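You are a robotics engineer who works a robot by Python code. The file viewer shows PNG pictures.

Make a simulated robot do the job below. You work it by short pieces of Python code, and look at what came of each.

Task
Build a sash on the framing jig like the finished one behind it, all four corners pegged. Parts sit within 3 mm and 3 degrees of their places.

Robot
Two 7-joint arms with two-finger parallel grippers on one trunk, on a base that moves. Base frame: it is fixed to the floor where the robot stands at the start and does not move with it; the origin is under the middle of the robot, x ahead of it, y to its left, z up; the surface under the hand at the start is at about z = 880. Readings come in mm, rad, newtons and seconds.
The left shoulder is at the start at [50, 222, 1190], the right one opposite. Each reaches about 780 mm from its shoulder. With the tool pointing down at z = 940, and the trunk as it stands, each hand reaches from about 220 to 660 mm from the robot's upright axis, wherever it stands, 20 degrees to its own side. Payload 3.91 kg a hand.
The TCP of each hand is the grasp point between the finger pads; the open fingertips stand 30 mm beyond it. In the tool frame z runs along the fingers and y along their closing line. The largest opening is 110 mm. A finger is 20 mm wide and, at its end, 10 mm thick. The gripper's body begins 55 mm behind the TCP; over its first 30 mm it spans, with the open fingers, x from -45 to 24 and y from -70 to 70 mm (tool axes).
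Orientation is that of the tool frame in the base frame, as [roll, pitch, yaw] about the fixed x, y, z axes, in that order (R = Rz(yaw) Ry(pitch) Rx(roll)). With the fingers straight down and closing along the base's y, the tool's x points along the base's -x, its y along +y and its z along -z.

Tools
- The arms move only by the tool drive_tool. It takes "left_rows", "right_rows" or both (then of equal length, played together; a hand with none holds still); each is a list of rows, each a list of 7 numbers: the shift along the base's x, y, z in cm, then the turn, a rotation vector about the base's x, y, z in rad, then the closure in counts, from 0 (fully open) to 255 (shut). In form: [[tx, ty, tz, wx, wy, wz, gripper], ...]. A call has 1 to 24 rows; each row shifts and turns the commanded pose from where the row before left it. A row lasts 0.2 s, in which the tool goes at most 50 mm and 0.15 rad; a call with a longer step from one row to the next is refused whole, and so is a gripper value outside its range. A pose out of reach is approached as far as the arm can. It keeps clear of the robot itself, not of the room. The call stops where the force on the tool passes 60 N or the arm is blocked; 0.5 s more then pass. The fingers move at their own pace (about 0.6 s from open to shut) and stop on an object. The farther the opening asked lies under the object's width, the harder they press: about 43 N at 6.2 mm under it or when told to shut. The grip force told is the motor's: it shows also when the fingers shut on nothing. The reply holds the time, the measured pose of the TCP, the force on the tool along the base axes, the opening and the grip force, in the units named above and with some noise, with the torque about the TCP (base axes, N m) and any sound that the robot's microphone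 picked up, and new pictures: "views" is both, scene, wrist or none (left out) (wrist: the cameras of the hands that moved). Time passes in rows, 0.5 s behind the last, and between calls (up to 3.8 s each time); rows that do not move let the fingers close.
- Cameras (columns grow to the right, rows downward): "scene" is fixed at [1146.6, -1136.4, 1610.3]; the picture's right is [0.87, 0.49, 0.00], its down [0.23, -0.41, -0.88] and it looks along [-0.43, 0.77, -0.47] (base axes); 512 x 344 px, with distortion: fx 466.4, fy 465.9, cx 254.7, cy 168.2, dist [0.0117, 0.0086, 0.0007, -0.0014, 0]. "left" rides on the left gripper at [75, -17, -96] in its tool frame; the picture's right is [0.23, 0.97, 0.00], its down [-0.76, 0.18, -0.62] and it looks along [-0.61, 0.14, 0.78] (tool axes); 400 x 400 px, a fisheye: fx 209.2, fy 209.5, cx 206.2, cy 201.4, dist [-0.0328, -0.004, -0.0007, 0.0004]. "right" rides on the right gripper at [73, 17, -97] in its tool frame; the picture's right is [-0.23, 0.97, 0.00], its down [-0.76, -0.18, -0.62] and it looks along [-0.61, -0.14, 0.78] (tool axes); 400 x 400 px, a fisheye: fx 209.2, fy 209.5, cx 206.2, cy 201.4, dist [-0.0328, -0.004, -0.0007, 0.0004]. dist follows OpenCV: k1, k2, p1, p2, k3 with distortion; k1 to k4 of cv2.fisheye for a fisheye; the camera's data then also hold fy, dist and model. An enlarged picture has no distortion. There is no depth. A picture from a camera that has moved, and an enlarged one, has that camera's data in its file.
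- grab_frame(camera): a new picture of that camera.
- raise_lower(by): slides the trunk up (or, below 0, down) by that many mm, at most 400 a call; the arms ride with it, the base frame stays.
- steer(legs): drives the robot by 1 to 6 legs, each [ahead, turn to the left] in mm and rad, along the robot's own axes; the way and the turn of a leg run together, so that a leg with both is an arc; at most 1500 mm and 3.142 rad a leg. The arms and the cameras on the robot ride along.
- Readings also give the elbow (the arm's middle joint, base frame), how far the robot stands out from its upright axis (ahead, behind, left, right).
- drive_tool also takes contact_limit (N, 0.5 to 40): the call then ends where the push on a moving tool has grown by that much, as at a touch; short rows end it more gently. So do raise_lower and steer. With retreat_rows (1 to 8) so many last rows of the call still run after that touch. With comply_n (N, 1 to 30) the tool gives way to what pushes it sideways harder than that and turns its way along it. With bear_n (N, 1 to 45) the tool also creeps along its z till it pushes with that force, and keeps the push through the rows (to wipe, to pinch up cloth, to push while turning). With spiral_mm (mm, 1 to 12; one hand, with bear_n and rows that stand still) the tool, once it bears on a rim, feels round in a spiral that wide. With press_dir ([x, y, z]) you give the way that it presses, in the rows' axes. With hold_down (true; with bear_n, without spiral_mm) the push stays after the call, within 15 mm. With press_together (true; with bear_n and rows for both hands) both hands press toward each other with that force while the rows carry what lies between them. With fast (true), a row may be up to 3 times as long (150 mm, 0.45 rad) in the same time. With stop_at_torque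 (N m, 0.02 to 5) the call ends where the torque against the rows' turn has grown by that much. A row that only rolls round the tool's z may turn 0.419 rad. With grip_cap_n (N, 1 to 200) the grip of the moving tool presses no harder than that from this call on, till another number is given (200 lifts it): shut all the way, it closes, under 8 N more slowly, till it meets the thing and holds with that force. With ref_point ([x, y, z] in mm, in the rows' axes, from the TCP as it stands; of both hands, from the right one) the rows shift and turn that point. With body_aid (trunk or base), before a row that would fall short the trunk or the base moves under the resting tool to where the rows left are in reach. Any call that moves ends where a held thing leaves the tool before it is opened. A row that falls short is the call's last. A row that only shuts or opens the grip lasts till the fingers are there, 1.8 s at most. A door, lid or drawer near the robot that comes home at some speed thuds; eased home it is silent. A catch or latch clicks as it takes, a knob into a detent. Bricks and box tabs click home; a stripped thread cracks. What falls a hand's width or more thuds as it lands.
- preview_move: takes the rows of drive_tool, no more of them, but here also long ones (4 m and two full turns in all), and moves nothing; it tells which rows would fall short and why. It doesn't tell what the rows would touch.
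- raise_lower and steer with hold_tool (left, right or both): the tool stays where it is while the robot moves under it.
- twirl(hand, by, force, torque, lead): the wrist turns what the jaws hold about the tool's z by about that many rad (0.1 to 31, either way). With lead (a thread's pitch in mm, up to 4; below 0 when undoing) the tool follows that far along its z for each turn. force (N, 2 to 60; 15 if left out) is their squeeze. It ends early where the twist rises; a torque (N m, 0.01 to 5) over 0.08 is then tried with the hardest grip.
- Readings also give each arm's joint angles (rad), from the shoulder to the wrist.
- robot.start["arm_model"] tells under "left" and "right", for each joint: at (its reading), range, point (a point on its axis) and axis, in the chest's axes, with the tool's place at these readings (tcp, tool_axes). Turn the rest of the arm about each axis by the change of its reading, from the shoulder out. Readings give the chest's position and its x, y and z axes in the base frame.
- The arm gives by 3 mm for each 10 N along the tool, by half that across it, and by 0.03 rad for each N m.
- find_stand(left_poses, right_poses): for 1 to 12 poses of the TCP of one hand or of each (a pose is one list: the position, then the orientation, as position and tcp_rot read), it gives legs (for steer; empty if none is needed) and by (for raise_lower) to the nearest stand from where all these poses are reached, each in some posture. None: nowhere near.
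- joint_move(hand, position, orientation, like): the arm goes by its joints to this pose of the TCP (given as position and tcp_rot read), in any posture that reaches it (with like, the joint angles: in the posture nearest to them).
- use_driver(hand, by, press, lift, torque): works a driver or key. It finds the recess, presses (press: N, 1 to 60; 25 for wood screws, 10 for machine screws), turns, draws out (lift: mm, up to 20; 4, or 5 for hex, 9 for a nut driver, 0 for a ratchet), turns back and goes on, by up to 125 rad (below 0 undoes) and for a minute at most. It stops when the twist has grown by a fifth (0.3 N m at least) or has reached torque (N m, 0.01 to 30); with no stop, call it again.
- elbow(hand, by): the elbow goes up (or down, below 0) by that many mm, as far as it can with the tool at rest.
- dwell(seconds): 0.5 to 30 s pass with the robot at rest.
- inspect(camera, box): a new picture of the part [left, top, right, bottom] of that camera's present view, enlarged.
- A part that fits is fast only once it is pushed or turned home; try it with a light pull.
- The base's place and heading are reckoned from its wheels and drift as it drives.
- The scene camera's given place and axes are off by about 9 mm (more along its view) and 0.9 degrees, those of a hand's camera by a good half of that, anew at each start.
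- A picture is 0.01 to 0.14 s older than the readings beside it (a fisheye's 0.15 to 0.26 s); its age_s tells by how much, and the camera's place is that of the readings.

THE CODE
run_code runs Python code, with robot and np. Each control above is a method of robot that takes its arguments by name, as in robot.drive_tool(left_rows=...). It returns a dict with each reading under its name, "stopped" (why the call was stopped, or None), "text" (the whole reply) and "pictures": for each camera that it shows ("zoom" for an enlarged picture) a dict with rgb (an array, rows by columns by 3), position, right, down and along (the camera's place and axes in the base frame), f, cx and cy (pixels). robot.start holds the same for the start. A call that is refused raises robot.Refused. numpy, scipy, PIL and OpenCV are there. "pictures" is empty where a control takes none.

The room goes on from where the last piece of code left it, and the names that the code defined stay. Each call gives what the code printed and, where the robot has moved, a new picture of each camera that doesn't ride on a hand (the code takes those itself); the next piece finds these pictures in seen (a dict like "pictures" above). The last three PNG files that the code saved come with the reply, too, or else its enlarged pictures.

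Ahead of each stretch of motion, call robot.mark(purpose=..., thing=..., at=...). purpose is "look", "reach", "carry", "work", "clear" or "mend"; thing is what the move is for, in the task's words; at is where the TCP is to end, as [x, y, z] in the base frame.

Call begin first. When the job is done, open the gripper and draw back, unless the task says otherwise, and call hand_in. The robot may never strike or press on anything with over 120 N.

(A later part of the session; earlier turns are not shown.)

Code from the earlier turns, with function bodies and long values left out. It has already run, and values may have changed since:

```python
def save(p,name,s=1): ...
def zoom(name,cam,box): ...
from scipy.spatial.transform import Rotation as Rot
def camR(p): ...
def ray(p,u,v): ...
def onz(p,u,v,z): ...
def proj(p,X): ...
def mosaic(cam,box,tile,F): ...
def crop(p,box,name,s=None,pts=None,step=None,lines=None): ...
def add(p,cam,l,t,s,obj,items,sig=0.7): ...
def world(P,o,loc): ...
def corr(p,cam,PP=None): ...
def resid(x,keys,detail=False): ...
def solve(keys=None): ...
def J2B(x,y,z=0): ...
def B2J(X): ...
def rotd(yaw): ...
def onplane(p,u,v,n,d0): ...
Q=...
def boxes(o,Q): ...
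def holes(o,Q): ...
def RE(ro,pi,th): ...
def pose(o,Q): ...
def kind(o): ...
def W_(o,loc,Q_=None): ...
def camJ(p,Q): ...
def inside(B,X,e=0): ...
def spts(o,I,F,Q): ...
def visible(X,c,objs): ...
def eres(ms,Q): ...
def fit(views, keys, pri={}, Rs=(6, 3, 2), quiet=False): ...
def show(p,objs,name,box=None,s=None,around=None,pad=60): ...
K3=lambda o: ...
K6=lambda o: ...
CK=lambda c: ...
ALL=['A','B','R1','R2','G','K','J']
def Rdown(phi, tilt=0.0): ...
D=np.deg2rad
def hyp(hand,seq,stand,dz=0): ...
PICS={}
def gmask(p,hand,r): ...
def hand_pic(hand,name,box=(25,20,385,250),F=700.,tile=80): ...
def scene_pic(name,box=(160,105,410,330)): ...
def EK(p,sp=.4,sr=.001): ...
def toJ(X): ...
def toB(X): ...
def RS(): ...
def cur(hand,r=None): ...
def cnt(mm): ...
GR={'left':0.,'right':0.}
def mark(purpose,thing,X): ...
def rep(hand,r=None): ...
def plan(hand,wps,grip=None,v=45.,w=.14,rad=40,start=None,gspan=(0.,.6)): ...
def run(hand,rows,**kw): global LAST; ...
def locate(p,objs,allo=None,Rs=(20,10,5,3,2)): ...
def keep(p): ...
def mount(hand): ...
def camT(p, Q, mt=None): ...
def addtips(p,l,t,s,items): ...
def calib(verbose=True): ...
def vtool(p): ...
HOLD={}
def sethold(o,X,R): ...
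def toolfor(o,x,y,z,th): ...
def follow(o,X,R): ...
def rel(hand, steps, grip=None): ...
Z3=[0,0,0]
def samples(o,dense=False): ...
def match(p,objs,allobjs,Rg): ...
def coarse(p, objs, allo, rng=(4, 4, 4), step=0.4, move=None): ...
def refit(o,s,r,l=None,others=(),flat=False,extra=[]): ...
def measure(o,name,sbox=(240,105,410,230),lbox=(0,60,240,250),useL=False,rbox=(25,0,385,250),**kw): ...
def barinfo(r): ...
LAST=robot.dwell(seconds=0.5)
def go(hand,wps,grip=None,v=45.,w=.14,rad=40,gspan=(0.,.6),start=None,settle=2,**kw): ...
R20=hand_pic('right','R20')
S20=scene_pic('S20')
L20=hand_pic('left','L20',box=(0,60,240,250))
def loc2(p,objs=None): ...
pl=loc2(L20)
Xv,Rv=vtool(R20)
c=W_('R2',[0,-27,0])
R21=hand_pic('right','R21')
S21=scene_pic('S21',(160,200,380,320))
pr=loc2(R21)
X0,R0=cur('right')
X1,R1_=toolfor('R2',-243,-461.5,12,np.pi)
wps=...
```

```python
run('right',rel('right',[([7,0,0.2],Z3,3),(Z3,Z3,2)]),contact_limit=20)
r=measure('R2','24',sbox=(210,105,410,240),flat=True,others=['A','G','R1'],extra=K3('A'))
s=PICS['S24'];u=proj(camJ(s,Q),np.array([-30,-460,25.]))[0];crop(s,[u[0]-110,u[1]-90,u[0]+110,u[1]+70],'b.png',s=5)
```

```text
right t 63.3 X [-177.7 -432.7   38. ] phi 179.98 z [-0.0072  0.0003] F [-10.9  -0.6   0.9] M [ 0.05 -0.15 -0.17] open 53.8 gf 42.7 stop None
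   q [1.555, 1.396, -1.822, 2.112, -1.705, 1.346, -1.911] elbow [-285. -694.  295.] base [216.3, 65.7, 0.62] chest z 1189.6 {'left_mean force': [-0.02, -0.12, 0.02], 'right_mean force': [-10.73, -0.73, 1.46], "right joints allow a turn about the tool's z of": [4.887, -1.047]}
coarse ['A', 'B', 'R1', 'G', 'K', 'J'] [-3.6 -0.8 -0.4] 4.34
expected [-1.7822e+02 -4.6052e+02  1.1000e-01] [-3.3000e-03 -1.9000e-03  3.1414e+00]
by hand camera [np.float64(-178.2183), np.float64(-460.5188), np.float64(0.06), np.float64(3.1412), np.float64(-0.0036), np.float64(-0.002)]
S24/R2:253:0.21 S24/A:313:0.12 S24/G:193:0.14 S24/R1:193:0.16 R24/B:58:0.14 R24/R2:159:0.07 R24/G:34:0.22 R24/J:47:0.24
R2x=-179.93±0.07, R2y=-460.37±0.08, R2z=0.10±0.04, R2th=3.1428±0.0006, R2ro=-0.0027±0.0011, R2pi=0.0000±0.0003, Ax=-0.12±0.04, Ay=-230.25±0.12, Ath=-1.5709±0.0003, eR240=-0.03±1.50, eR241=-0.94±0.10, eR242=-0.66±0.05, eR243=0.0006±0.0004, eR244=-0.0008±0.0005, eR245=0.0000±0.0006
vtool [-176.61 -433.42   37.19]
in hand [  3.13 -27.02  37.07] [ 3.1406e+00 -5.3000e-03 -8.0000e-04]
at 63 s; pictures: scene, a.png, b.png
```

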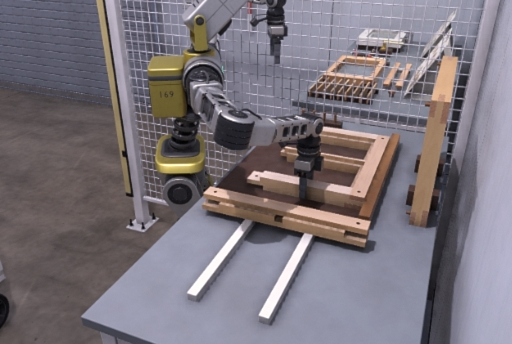

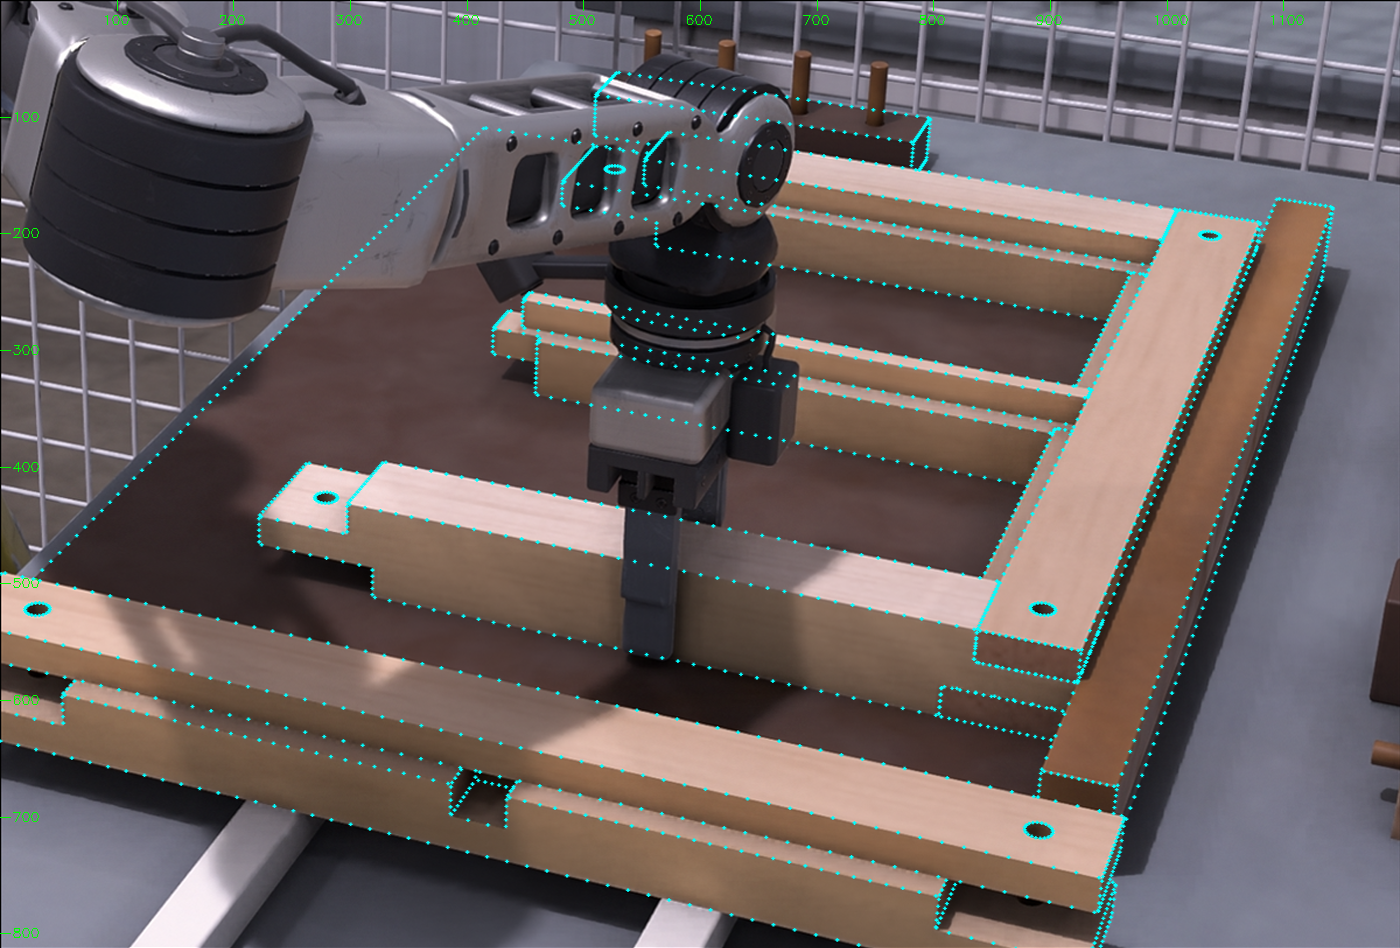

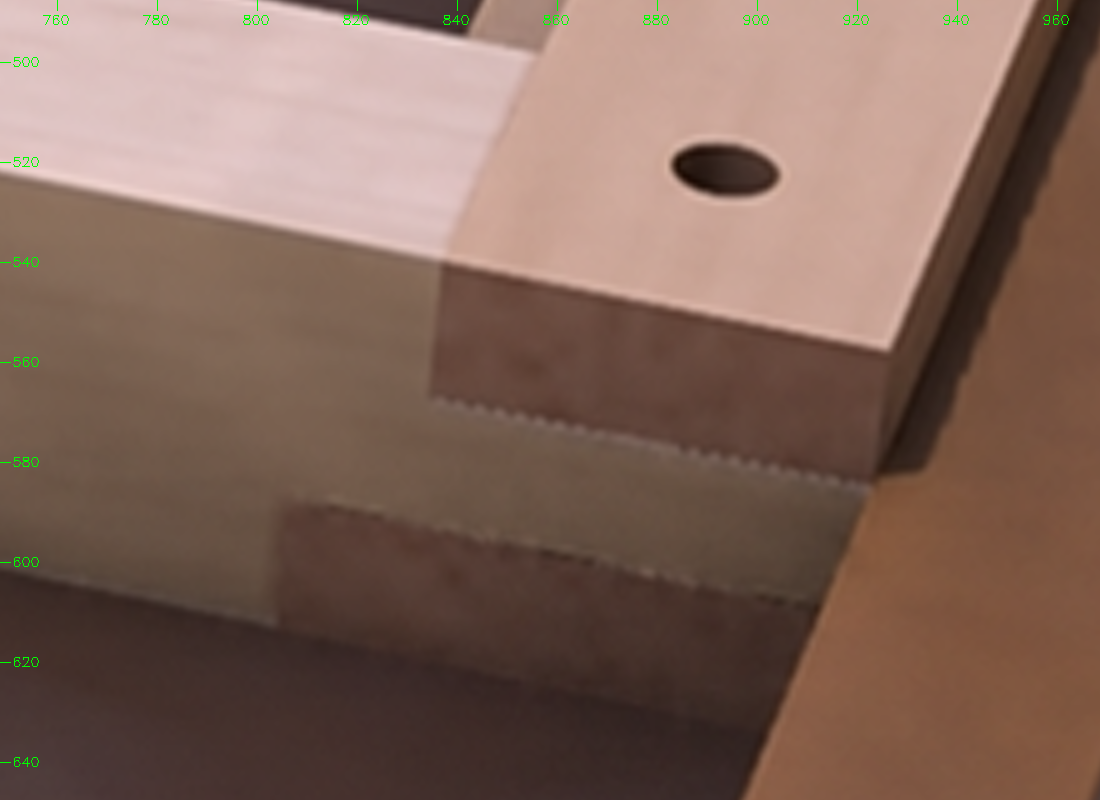

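```python
def pv(hand,seq,start=None):
    p,R=start or cur(hand);rows=[]
    for X,Rj in seq:
        X=np.array(X,float);Rj=R if Rj is None else Rj
        rows.append([float(v) for v in np.r_[RS()@(X-p)/10,RS()@Rot.from_matrix(Rj@R.T).as_rotvec(),GR[hand]]]);p,R=X,Rj
    return robot.preview_move(**{hand+'_rows':rows})['text']
c=W_('B',[38,-27,0]);print(c)
t=pv('right',[([-178,-433,115],None),(c+[0,0,100],None),(c+[0,0,37],None),(c+[0,0,115],None),([-180,-400,125],Rdown(D(215))),([-300,-225,125],Rdown(D(255))),([-396,-192,110],Rdown(D(270))),([-396,-192,37],None),([-328,-192,37],None)]);print(t)
assert 'every row' in t
X0,R0=cur('right')
mark('clear','second rail',X0+[0,0,70])
run('right',rel('right',[([-2,-.3,0],Z3,1),(Z3,Z3,1,cnt(78))]))
mark('reach','second stile of the sash',c+[0,0,37])
X0,R0=cur('right')
go('right',[(X0+[0,0,72],None),(c+[0,8,104],Rdown(np.pi+Q['Bth'])),(c+[0,0,82],None)],v=40,rad=25)
R25=hand_pic('right','R25'); S25=scene_pic('S25')
Q.update(R2z=0,R2ro=0,R2pi=0); pr=loc2(R25)
fit([(S25,['R1','R2','A','G','B'],ALL),(R25,ALL)],K3('R1')+K3('R2')+K3('A')+K3('G')+K3('B')+list(pr),pr,Rs=(5,3,2))
keep(R25); show(R25,ALL,'a.png'); print(vtool(R25)[0])
```

```text
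[-152.56965682 -610.6740389     8.24295244]
every row is in reach
right t 64.1 X [-173.7 -433.9   38.6] phi -179.62 z [-0.0043  0.0032] F [-0.5 -0.7 -0.4] M [0.01 0.04 0.01] open 77.9 gf 0.0 stop None
   q [1.553, 1.395, -1.82, 2.107, -1.707, 1.342, -1.918] elbow [-287. -691.  296.] base [216.5, 65.8, 0.62] chest z 1189.7 {"right joints allow a turn about the tool's z of": [4.887, -1.047]}
9 rows
right t 66.6 X [-154.8 -609.7   86.4] phi 179.81 z [ 0.0048 -0.0039] F [-0.1  0.6 -0.1] M [ 0.02 -0.03  0.  ] open 77.9 gf 0.0 stop None
   q [1.691, 1.854, -1.74, 1.955, -1.628, 1.532, -2.534] elbow [-405. -757.  288.] base [216.4, 65.8, 0.62] chest z 1189.2 {'left_mean force': [-0.28, -0.07, -0.08], 'right_mean force': [-0.21, 0.39, -0.47], "right joints allow a turn about the tool's z of": [5.411, -0.349]}
coarse ['A', 'B', 'R1', 'R2', 'G', 'K', 'J'] [ 0.4 -0.8 -1.2] 4.76
R25/A:18:0.12 R25/B:205:0.08 R25/R2:136:0.14 R25/J:81:0.55
eR250=0.07±0.09, eR251=-0.53±0.07, eR252=-1.24±0.05, eR253=-0.0008±0.0004, eR254=-0.0013±0.0004, eR255=0.0005±0.0002
S25/R1:237:0.10 S25/R2:233:0.41 S25/A:308:0.13 S25/G:166:0.14 S25/B:480:0.13 R25/A:17:0.14 R25/B:204:0.10 R25/R2:136:0.11 R25/J:81:0.25
R1x=-180.01±0.11, R1y=-0.10±0.12, R1th=-0.0023±0.0016, R2x=-179.98±0.07, R2y=-460.47±0.05, R2th=3.1420±0.0007, Ax=-0.11±0.04, Ay=-230.21±0.12, Ath=-1.5708±0.0003, Gx=-180.05±0.16, Gy=-230.04±0.13, Gth=-0.0015±0.0018, Bx=-190.55±0.04, By=-583.77±0.04, Bth=-0.0006±0.0003, eR250=0.14±0.14, eR251=-0.60±0.10, eR252=-1.21±0.07, eR253=-0.0008±0.0005, eR254=-0.0008±0.0007, eR255=-0.0000±0.0003
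[-155.98404442 -611.30156517   87.08333205]
at 67 s; pictures: scene, a.png
```

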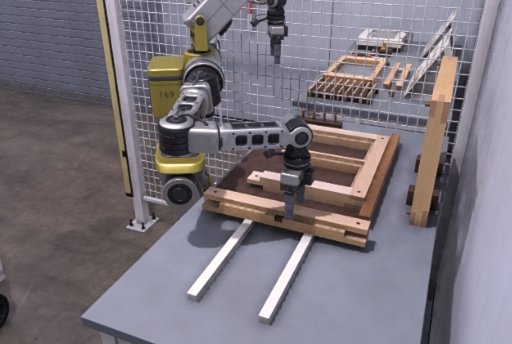

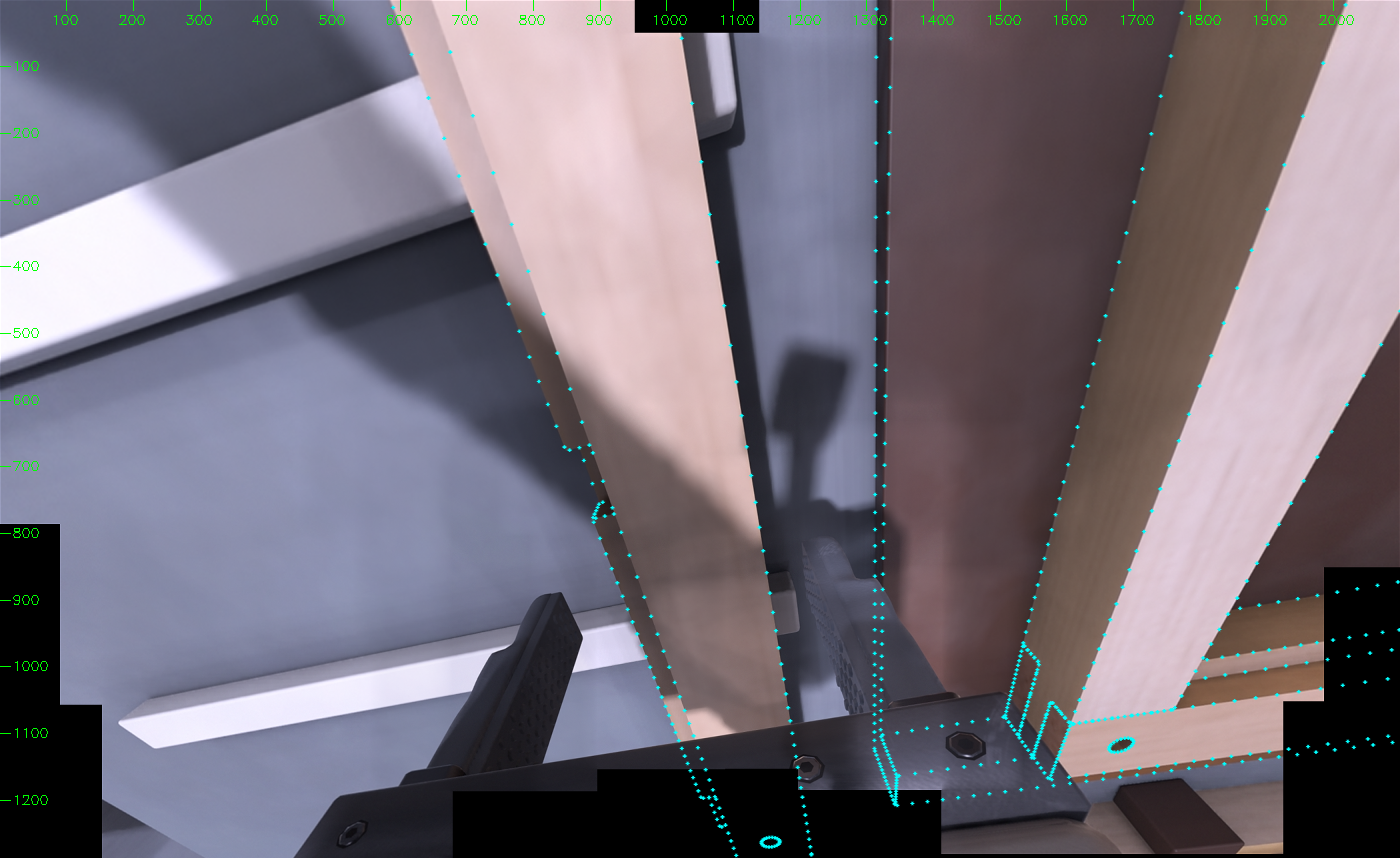

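```python
Xv,Rv=vtool(R25); c=W_('B',[37,-27,0])
run('right',plan('right',[(c+[0,0,36],Rdown(np.pi+Q['Bth']))],v=25,start=(Xv,Rv))+[[0]*6+[255]])
R26=hand_pic('right','R26'); S26=scene_pic('S26',(190,170,390,260))
pr=loc2(R26)
fit([(S26,['B'],ALL),(R26,ALL)],K3('B')+list(pr),pr,Rs=(6,3,2)); sethold('B',*vtool(R26))
assert 52<LAST['right_opening']<55
X0,R0=cur('right'); X1,R1_=toolfor('B',-423,-230.2,5,np.pi/2)
mark('carry','second stile to the free tenons',X1)
wps=[(X0+[0,0,75],Rdown(D(181))),([-175,-410,122],Rdown(D(213))),([-290,-235,120],Rdown(D(255))),(X1+[-3,0,68],R1_),(X1,R1_)]
go('right',wps,v=42,w=.13,rad=25)
r=measure('B','27',sbox=(190,105,410,240),useL=True,others=['R1','R2','G'])
```

```text
right t 68.7 X [-150.8 -609.2   45.3] phi 179.81 z [0.0008 0.0003] F [-0.1  0.4 -0.5] M [0.04 0.01 0.03] open 53.9 gf 42.2 stop None
   q [1.623, 1.819, -1.833, 1.913, -1.653, 1.375, -2.536] elbow [-397. -755.  292.] base [216.4, 65.8, 0.62] chest z 1189.2 {"right joints allow a turn about the tool's z of": [5.411, -0.349]}
coarse ['A', 'B', 'R1', 'R2', 'G', 'K', 'J'] [-1.2 -1.2 -1.2] 4.72
R26/B:118:0.24 R26/R2:73:0.22 R26/J:71:1.56
eR260=-0.96±0.09, eR261=-1.73±0.05, eR262=-1.58±0.05, eR263=0.0031±0.0004, eR264=0.0006±0.0006, eR265=0.0008±0.0004
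S26/B:467:0.12 R26/B:118:0.11 R26/R2:73:0.09 R26/J:71:0.47
Bx=-190.56±0.04, By=-583.02±0.04, Bth=0.0005±0.0003, eR260=-0.93±0.09, eR261=-0.69±0.07, eR262=-1.79±0.05, eR263=-0.0004±0.0004, eR264=0.0002±0.0006, eR265=0.0016±0.0004
in hand [38.31 26.78 35.83] [ 3.1406e+00 -1.0000e-03  3.1379e+00]
19 rows
right t 73.2 X [-395.6 -192.8   39.6] phi -90.06 z [-0.0058  0.0007] F [ 0.7  0.  -4. ] M [ 0.17  0.01 -0.  ] open 53.9 gf 43.1 stop None
   q [1.524, 0.319, -1.796, 2.201, -1.745, 1.401, -2.311] elbow [-197. -398.  279.] base [216.4, 65.8, 0.62] chest z 1189.2 {'left_mean force': [0.05, 0.47, -0.35], 'right_mean force': [-0.14, -0.03, -4.57], "right joints allow a turn about the tool's z of": [5.411, -0.698]}
coarse ['A', 'R1', 'R2', 'G', 'K', 'J'] [-1.2 -0.4 -2. ] 4.08
expected [-424.18 -231.41    3.12] [ 1.3000e-03 -2.6000e-03  1.5721e+00]
by hand camera [np.float64(-424.1476), np.float64(-231.4232), np.float64(3.1145), np.float64(1.5721), np.float64(-0.0002), np.float64(-0.0027)]
coarse ['A', 'R1', 'R2', 'G', 'K', 'J'] [-0.8 -0.8  0.8] 4.06
S27/B:417:0.26 S27/R1:305:0.13 S27/R2:258:0.32 S27/G:235:0.11 R27/A:9:1.41 R27/B:115:0.40 R27/G:354:0.26 R27/J:30:0.44 L27/A:225:0.27 L27/B:503:0.42 L27/R1:281:0.25 L27/G:523:0.28 L27/K:291:0.16 L27/J:286:0.26
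Bx=-424.41±0.04, By=-231.61±0.05, Bz=3.73±0.07, Bth=1.5716±0.0002, Bro=0.0031±0.0012, Bpi=-0.0021±0.0003, eR270=-1.54±0.08, eR271=-1.12±0.09, eR272=-2.11±0.06, eR273=0.0041±0.0007, eR274=-0.0028±0.0005, eR275=0.0007±0.0003, eL270=-1.42±0.12, eL271=-0.54±0.18, eL272=-0.03±0.11, eL273=0.0003±0.0004, eL274=-0.0022±0.0003, eL275=-0.0020±0.0002
vtool [-397.3  -193.34   39.08]
in hand [38.46 26.97 35.24] [-3.1399e+00 -1.6000e-03  3.1384e+00]
at 73 s; pictures: scene, a.png, b.png, c.png
```

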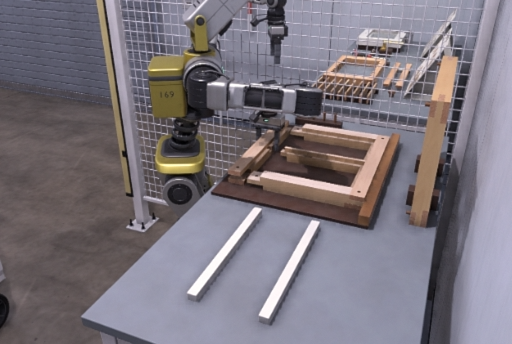

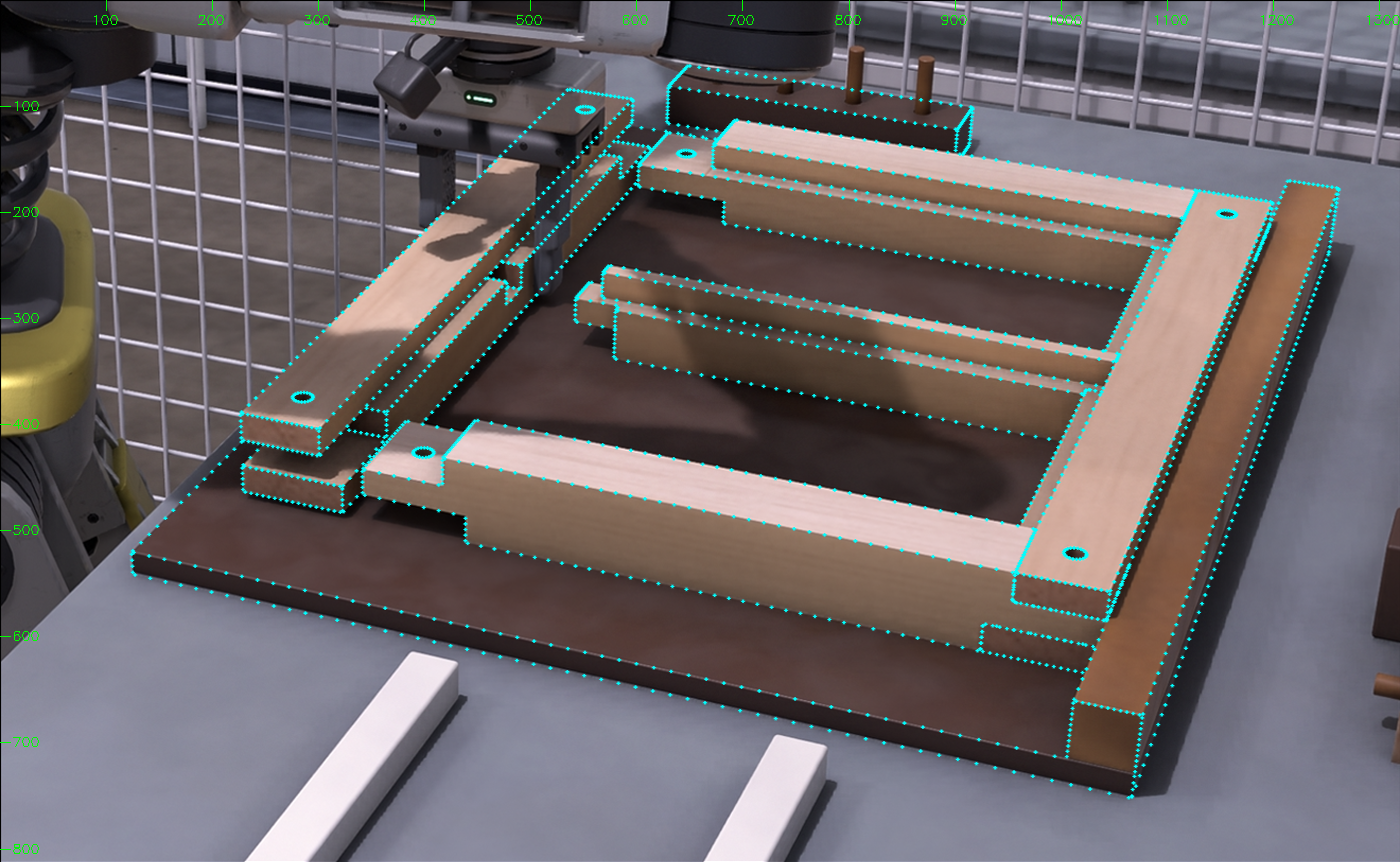

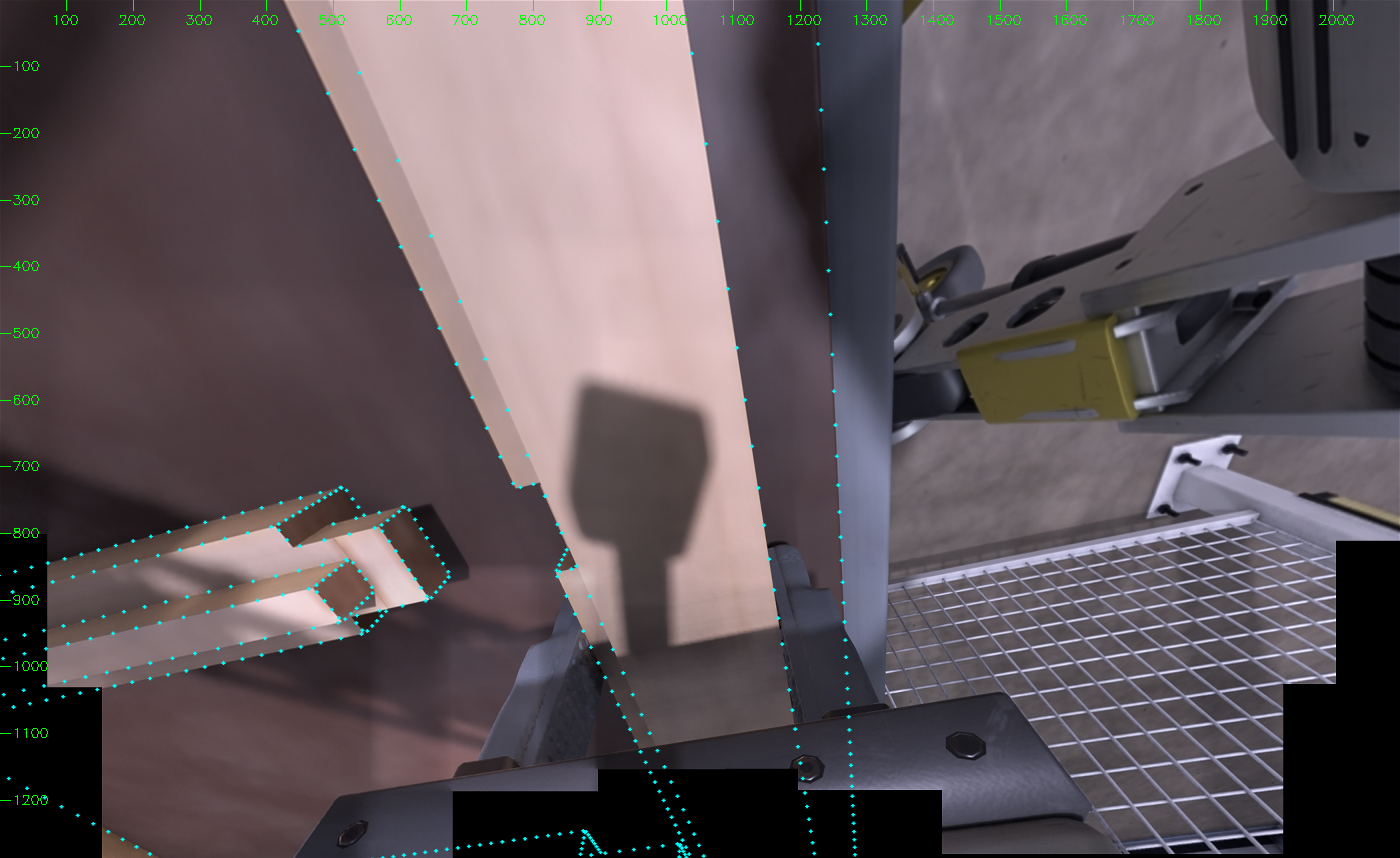

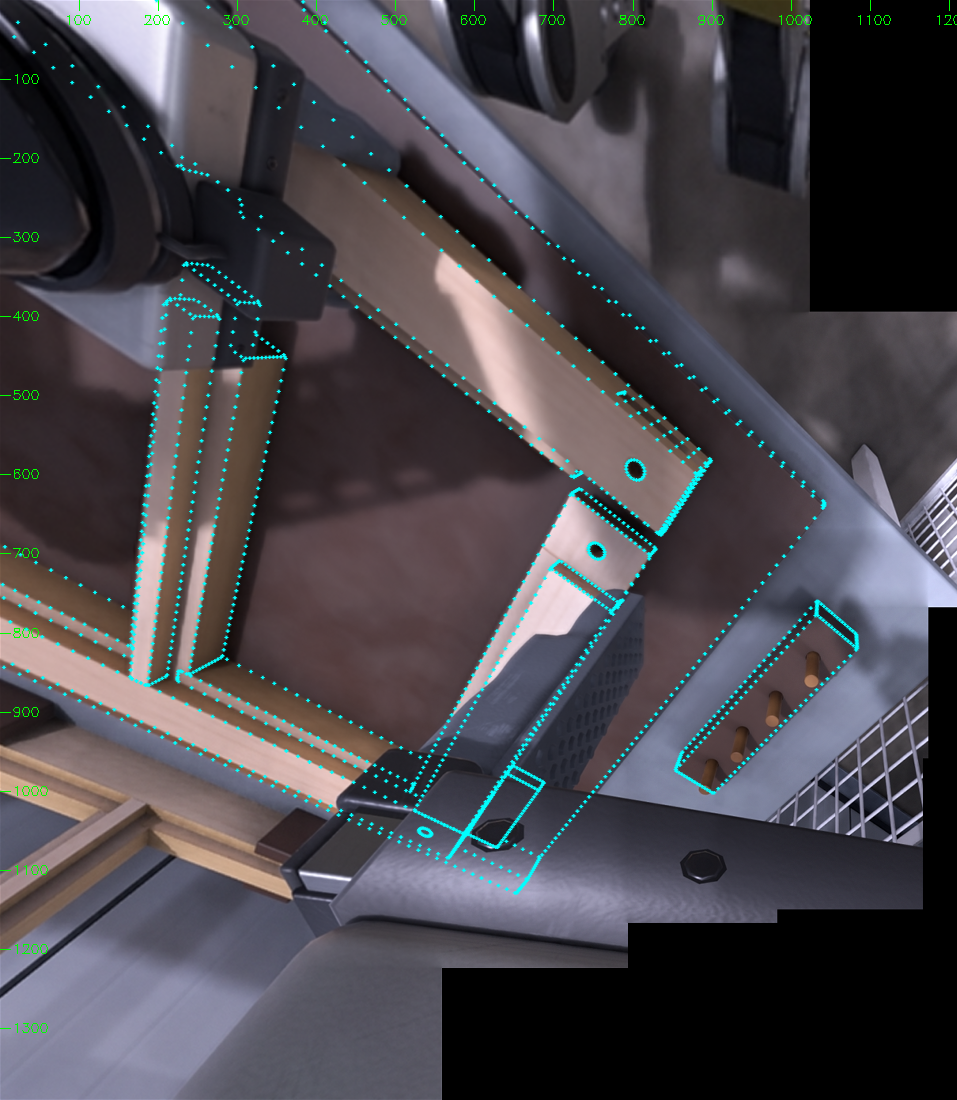

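```python
mark('work','second stile onto the three tenons',[-332,-192,36])
run('right',rel('right',[([7,1.4,-3.2],[0,0,-.0008],2),([2.3,0,-1.2],Z3,1),(Z3,Z3,2)]),contact_limit=12)
def binfo():
    h=Q['Ls']/2-Q['slot']
    print('left: slot end',W_('B',[h,-54,0]).round(2),'tenon',W_('R1',[-Q['Lr']/2,-54,0]).round(2))
    print('mid: mortise',W_('B',[0,-54,0]).round(2),'tenon',W_('G',[-Q['Lg']/2,0,0]).round(2))
    print('right: slot end',W_('B',[-h,-54,0]).round(2),'tenon',W_('R2',[Q['Lr']/2,-54,0]).round(2))
r=measure('B','28',sbox=(190,105,410,240),useL=True,others=['R1','R2','G','A'],extra=K3('R1')+K3('R2')+K3('G'));binfo()
s=PICS['S28'];l=PICS['L28']
def near(p,X,name,hw=90,hh=70,sc=5):
    u=proj(camJ(p,Q),np.array(X,float))[0];crop(p,[u[0]-hw,u[1]-hh,u[0]+hw,u[1]+hh],name,s=sc)
near(s,[-360,-420,22],'a.png');near(l,[-360,-40,29],'c.png')
```

```text
right t 74.3 X [-386.3 -191.    36.3] phi -90.06 z [-0.0058  0.0007] F [-1.6 -0.1 -3.5] M [ 0.1  -0.05 -0.01] open 53.9 gf 43.0 stop None
   q [1.52, 0.337, -1.803, 2.178, -1.751, 1.391, -2.349] elbow [-197. -404.  279.] base [216.4, 65.8, 0.62] chest z 1189.2 {'left_mean force': [0.04, -0.09, 0.28], 'right_mean force': [-0.27, -0.16, -3.2], "right joints allow a turn about the tool's z of": [5.585, -0.698]}
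coarse ['A', 'R1', 'R2', 'G', 'K', 'J'] [-1.6 -0.4 -0.4] 4.24
expected [-415.26 -230.8     0.53] [0.0063 0.0022 1.5711]
by hand camera [np.float64(-415.1184), np.float64(-230.7169), np.float64(0.0856), np.float64(1.5716), np.float64(0.0042), np.float64(0.0014)]
coarse ['A', 'R1', 'R2', 'G', 'K', 'J'] [-0.8 -1.2  0.4] 4.01
S28/B:380:0.25 S28/R1:291:0.14 S28/R2:260:0.15 S28/G:235:0.15 S28/A:319:0.12 R28/A:7:0.77 R28/B:119:0.16 R28/G:359:0.18 R28/J:31:0.19 L28/A:224:0.26 L28/B:434:0.26 L28/R1:279:0.25 L28/G:487:0.25 L28/K:292:0.13 L28/J:291:0.34
Bx=-414.89±0.05, By=-231.12±0.09, Bz=0.00±0.07, Bth=1.5736±0.0002, Bro=0.0021±0.0011, Bpi=0.0009±0.0003, R1x=-180.15±0.06, R1y=-0.18±0.09, R1th=-0.0009±0.0007, R2x=-180.05±0.07, R2y=-460.14±0.08, R2th=3.1418±0.0007, Gx=-179.86±0.06, Gy=-230.15±0.06, Gth=-0.0002±0.0003, eR280=-1.67±0.08, eR281=-1.10±0.13, eR282=-0.28±0.06, eR283=0.0019±0.0006, eR284=-0.0003±0.0005, eR285=0.0011±0.0004, eL280=-1.35±0.14, eL281=-1.36±0.27, eL282=0.34±0.18, eL283=0.0013±0.0005, eL284=-0.0019±0.0004, eL285=-0.0013±0.0003
vtool [-387.94 -192.81   35.82]
in hand [38.33 26.69 35.98] [ 3.1380e+00 -5.0000e-04  3.1374e+00]
left: slot end [-3.6138e+02 -5.5200e+01 -2.7000e-01] tenon [-360.03  -54.02    0.  ]
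mid: mortise [-3.6089e+02 -2.3097e+02 -1.1000e-01] tenon [-330.7  -230.11    0.  ]
right: slot end [-3.6040e+02 -4.0673e+02  5.0000e-02] tenon [-359.89 -406.17    0.  ]
at 74 s; pictures: scene, b.png, a.png, c.png
```

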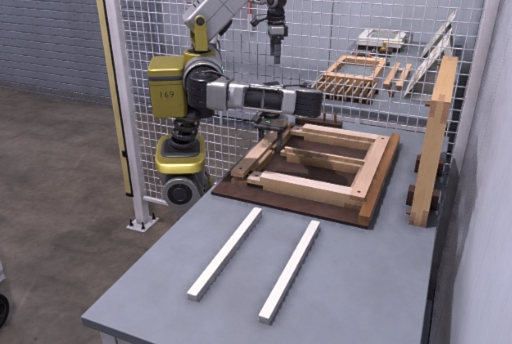

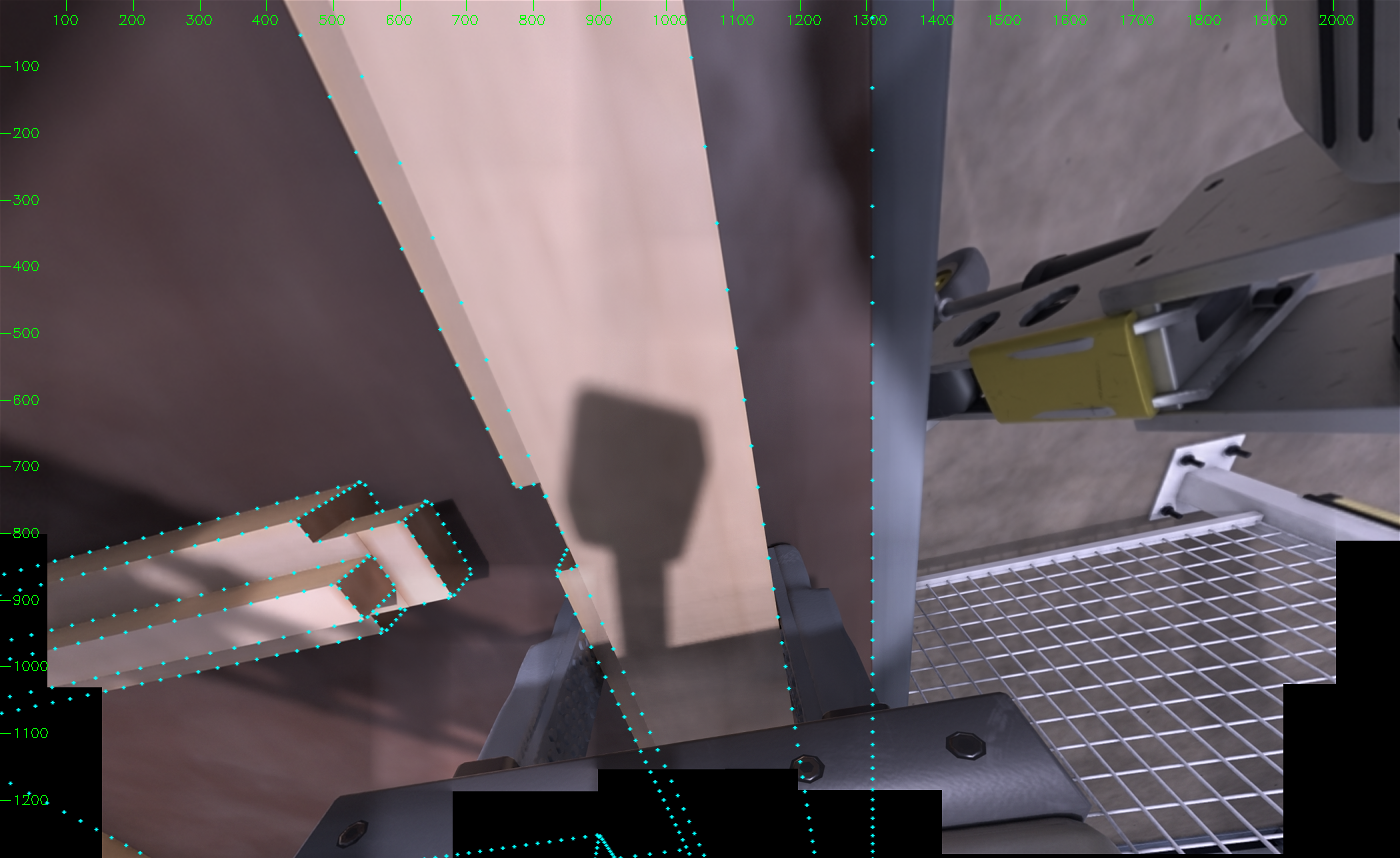

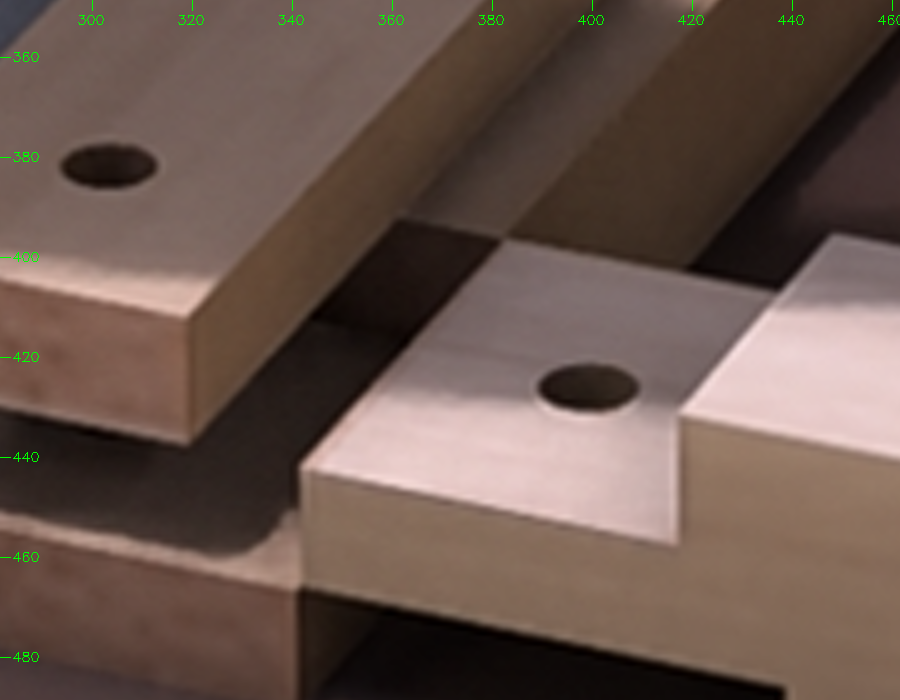

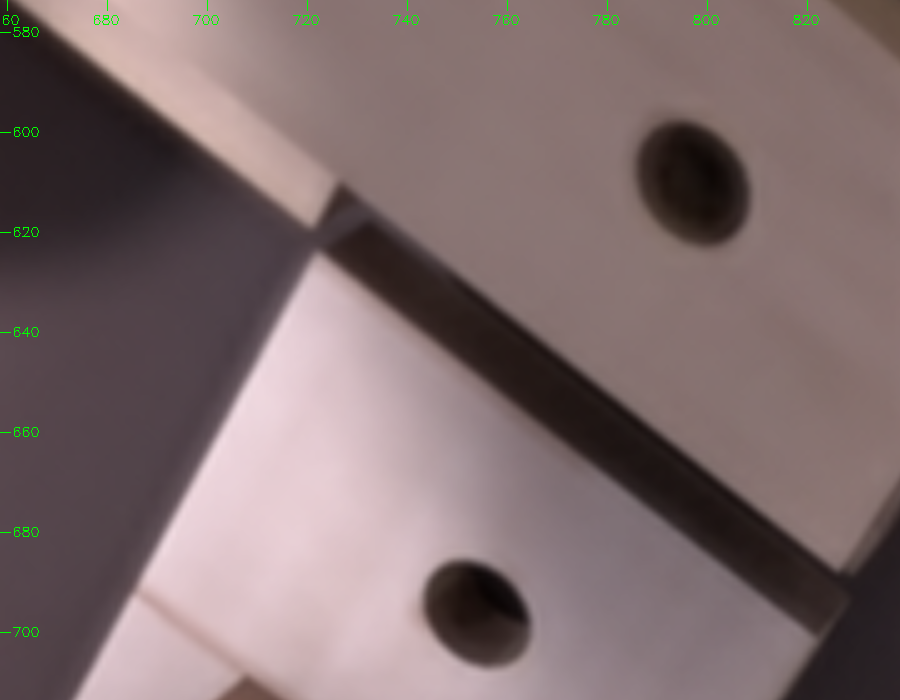

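```python
run('right',rel('right',[([0.2,0.85,-0.3],[0,0,-.002],1),([2.3,0.15,0],Z3,1),([25.5,0,0],Z3,6),(Z3,Z3,1)]),contact_limit=9)
r=measure('B','29',sbox=(190,105,410,240),useL=True,others=['R1','R2','G','A'],extra=K3('R1')+K3('R2')+K3('G'));binfo()
s=PICS['S29'];l=PICS['L29']
near(s,[-360,-420,22],'a.png');near(l,[-360,-40,29],'c.png')
```

```text
right t 76.3 X [-360.8 -191.6   36. ] phi -90.06 z [-0.0038 -0.0013] F [-0.8 -0.5 -0.9] M [ 0.53 -0.06  0.07] open 53.9 gf 42.6 stop None
   q [1.531, 0.396, -1.803, 2.136, -1.733, 1.382, -2.45] elbow [-196. -419.  282.] base [216.4, 65.8, 0.62] chest z 1189.2 {"right joints allow a turn about the tool's z of": [5.585, -0.524]}
coarse ['A', 'R1', 'R2', 'G', 'K', 'J'] [-4.  -1.2  0.4] 4.15
expected [-3.9027e+02 -2.3054e+02  1.7000e-01] [8.0000e-04 3.4000e-03 1.5727e+00]
by hand camera [np.float64(-390.325), np.float64(-230.4558), np.float64(0.1422), np.float64(1.5709), np.float64(0.0024), np.float64(0.0011)]
coarse ['A', 'R1', 'R2', 'G', 'K', 'J'] [-0.4 -1.2 -0. ] 3.87
S29/B:307:0.33 S29/R1:261:0.14 S29/R2:234:0.15 S29/G:234:0.16 S29/A:318:0.12 R29/A:12:0.55 R29/B:83:0.33 R29/G:392:0.26 R29/J:34:0.44 L29/A:226:0.26 L29/B:371:0.48 L29/R1:177:0.24 L29/G:395:0.26 L29/K:295:0.15 L29/J:305:0.25
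Bx=-388.87±0.07, By=-230.25±0.10, Bz=-0.80±0.09, Bth=1.5727±0.0003, Bro=0.0034±0.0015, Bpi=0.0024±0.0004, R1x=-180.10±0.08, R1y=-0.08±0.09, R1th=-0.0021±0.0008, R2x=-180.11±0.08, R2y=-460.28±0.08, R2th=3.1424±0.0008, Gx=-178.78±0.07, Gy=-230.21±0.06, Gth=0.0003±0.0004, eR290=-2.29±0.09, eR291=-1.42±0.14, eR292=0.98±0.07, eR293=0.0002±0.0006, eR294=0.0053±0.0004, eR295=0.0012±0.0005, eL290=-1.20±0.16, eL291=-1.04±0.30, eL292=0.35±0.21, eL293=0.0007±0.0006, eL294=-0.0013±0.0004, eL295=-0.0016±0.0003
vtool [-362.59 -192.57   36.79]
in hand [37.63 25.93 37.88] [ 3.1364e+00 -7.0000e-04  3.1390e+00]
left: slot end [-335.21  -54.38   -1.4 ] tenon [-360.04  -53.7     0.  ]
mid: mortise [-334.87 -230.15   -0.98] tenon [-329.62 -230.26    0.  ]
right: slot end [-334.52 -405.91   -0.57] tenon [-359.98 -406.42    0.  ]
at 76 s; pictures: scene, b.png, a.png, c.png
```

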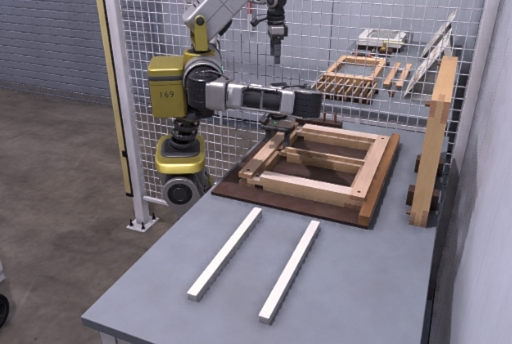

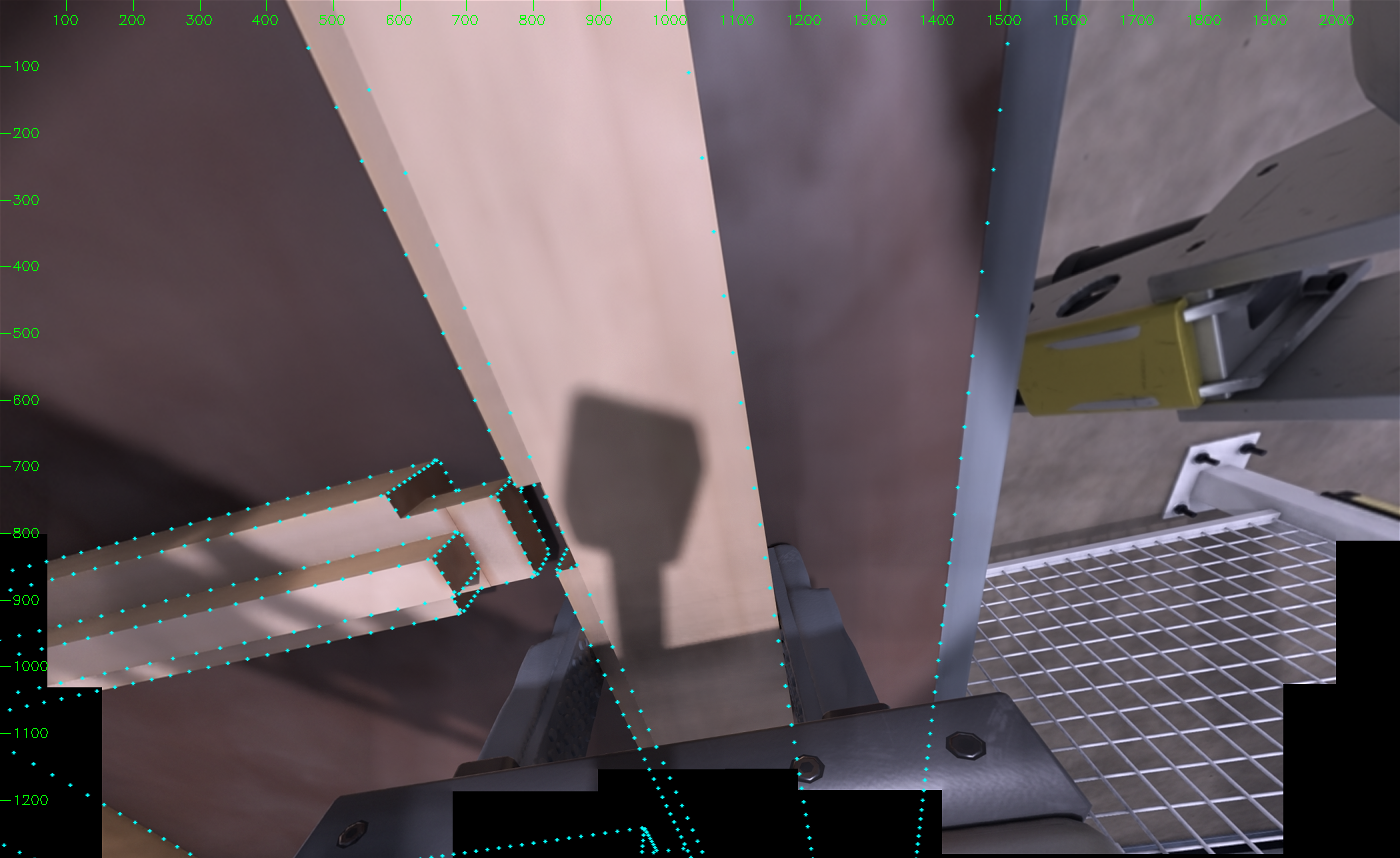

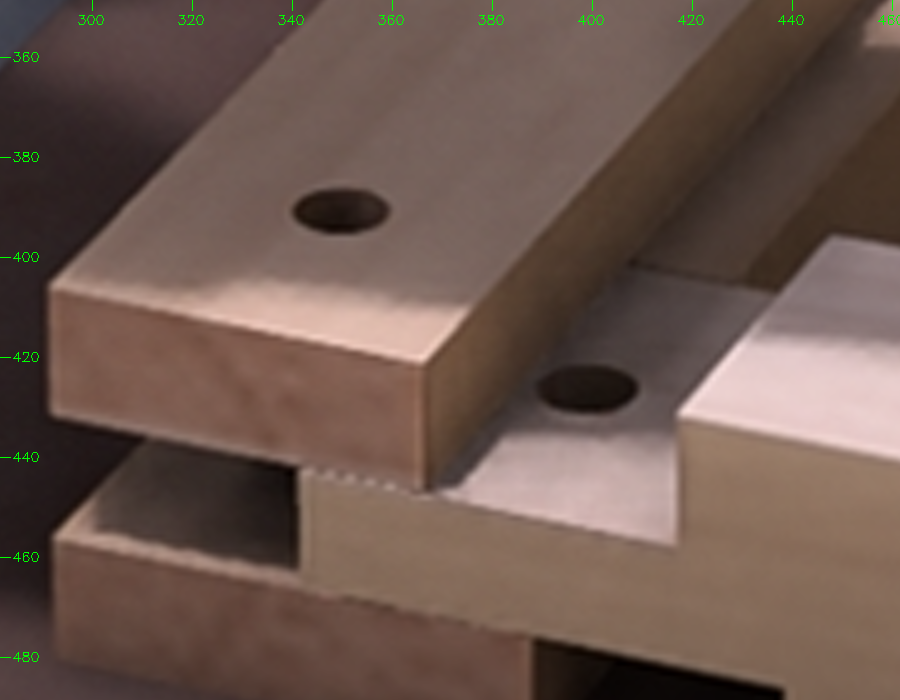

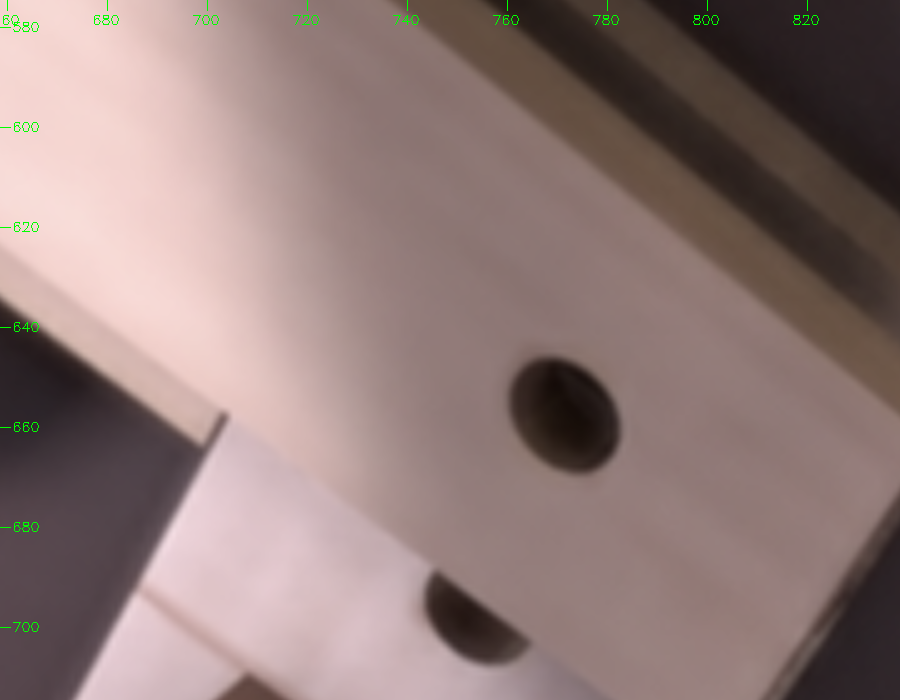

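```python
Q['Gx']=-180.1
run('right',rel('right',[([8,-0.05,0],Z3,3),([19,0,0],Z3,4),(Z3,Z3,2)]),contact_limit=9)
HOLD['B']=(Rot.from_euler('xyz',[3.1406,-.001,3.138]).as_matrix(),np.array([38.3,26.8,35.9]))
r=measure('B','30',sbox=(190,105,410,240),useL=True,flat=True,others=['R1','R2','G','A'],extra=K3('R1')+K3('R2')+K3('G'));binfo()
s=PICS['S30'];l=PICS['L30']
near(s,[-330,-420,22],'a.png');near(l,[-330,-40,29],'c.png')
```

```text
right t 77.5 X [-355.3 -190.4   37.1] phi -90.01 z [-0.0038 -0.0033] F [ 1.   1.4 -2.6] M [ 0.01 -0.11  0.02] open 53.9 gf 43.3 stop stopped in row 3 (right hand): the force on the tool changed by as much as was asked; the commanded pose now lies on the row's line, as far along as the tool got
   q [1.531, 0.403, -1.801, 2.128, -1.73, 1.382, -2.468] elbow [-195. -424.  284.] base [216.4, 65.8, 0.62] chest z 1189.2 {"right joints allow a turn about the tool's z of": [5.585, -0.524], 'stopped in row 3 (right hand)': "the force on the tool changed by as much as was asked; the commanded pose now lies on the row's line, as far along as the tool got"}
coarse ['A', 'R1', 'R2', 'G', 'K', 'J'] [ 0.4 -2.4 -0.8] 4.15
expected [-3.8299e+02 -2.3038e+02  4.0000e-02] [1.4000e-03 3.6000e-03 1.5735e+00]
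by hand camera [np.float64(-382.9788), np.float64(-230.3104), np.float64(-0.0488), np.float64(1.5719), np.float64(0.0007), np.float64(0.001)]
coarse ['A', 'R1', 'R2', 'G', 'K', 'J'] [-0.4 -1.2 -0. ] 3.86
S30/B:375:0.34 S30/R1:252:0.14 S30/R2:217:0.15 S30/G:231:0.15 S30/A:321:0.12 R30/A:11:0.19 R30/B:100:0.23 R30/G:375:0.13 R30/J:40:0.22 L30/A:226:0.27 L30/B:481:0.22 L30/R1:171:0.23 L30/G:412:0.21 L30/K:291:0.12 L30/J:305:0.22
Bx=-383.13±0.05, By=-230.25±0.08, Bz=0.09±0.04, Bth=1.5719±0.0002, Bro=-0.0002±0.0008, Bpi=0.0002±0.0003, R1x=-180.17±0.08, R1y=-0.13±0.09, R1th=-0.0019±0.0008, R2x=-180.13±0.09, R2y=-460.28±0.08, R2th=3.1425±0.0008, Gx=-180.22±0.05, Gy=-230.17±0.06, Gth=-0.0003±0.0003, eR300=0.21±0.06, eR301=-2.16±0.11, eR302=-0.77±0.05, eR303=-0.0014±0.0005, eR304=-0.0013±0.0003, eR305=-0.0012±0.0003, eL300=-1.56±0.14, eL301=-1.59±0.27, eL302=0.09±0.18, eL303=0.0021±0.0005, eL304=-0.0024±0.0004, eL305=-0.0013±0.0003
vtool [-356.16 -191.88   35.7 ]
in hand [38.3  26.85 35.78] [3.1396e+00 2.9000e-03 3.1391e+00]
left: slot end [-3.2932e+02 -5.4430e+01  6.0000e-02] tenon [-360.1   -53.79    0.  ]
mid: mortise [-3.2913e+02 -2.3020e+02  1.0000e-01] tenon [-331.07 -230.13    0.  ]
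right: slot end [-3.2895e+02 -4.0596e+02  1.4000e-01] tenon [-360.01 -406.45    0.  ]
at 77 s; pictures: scene, b.png, a.png, c.png
```

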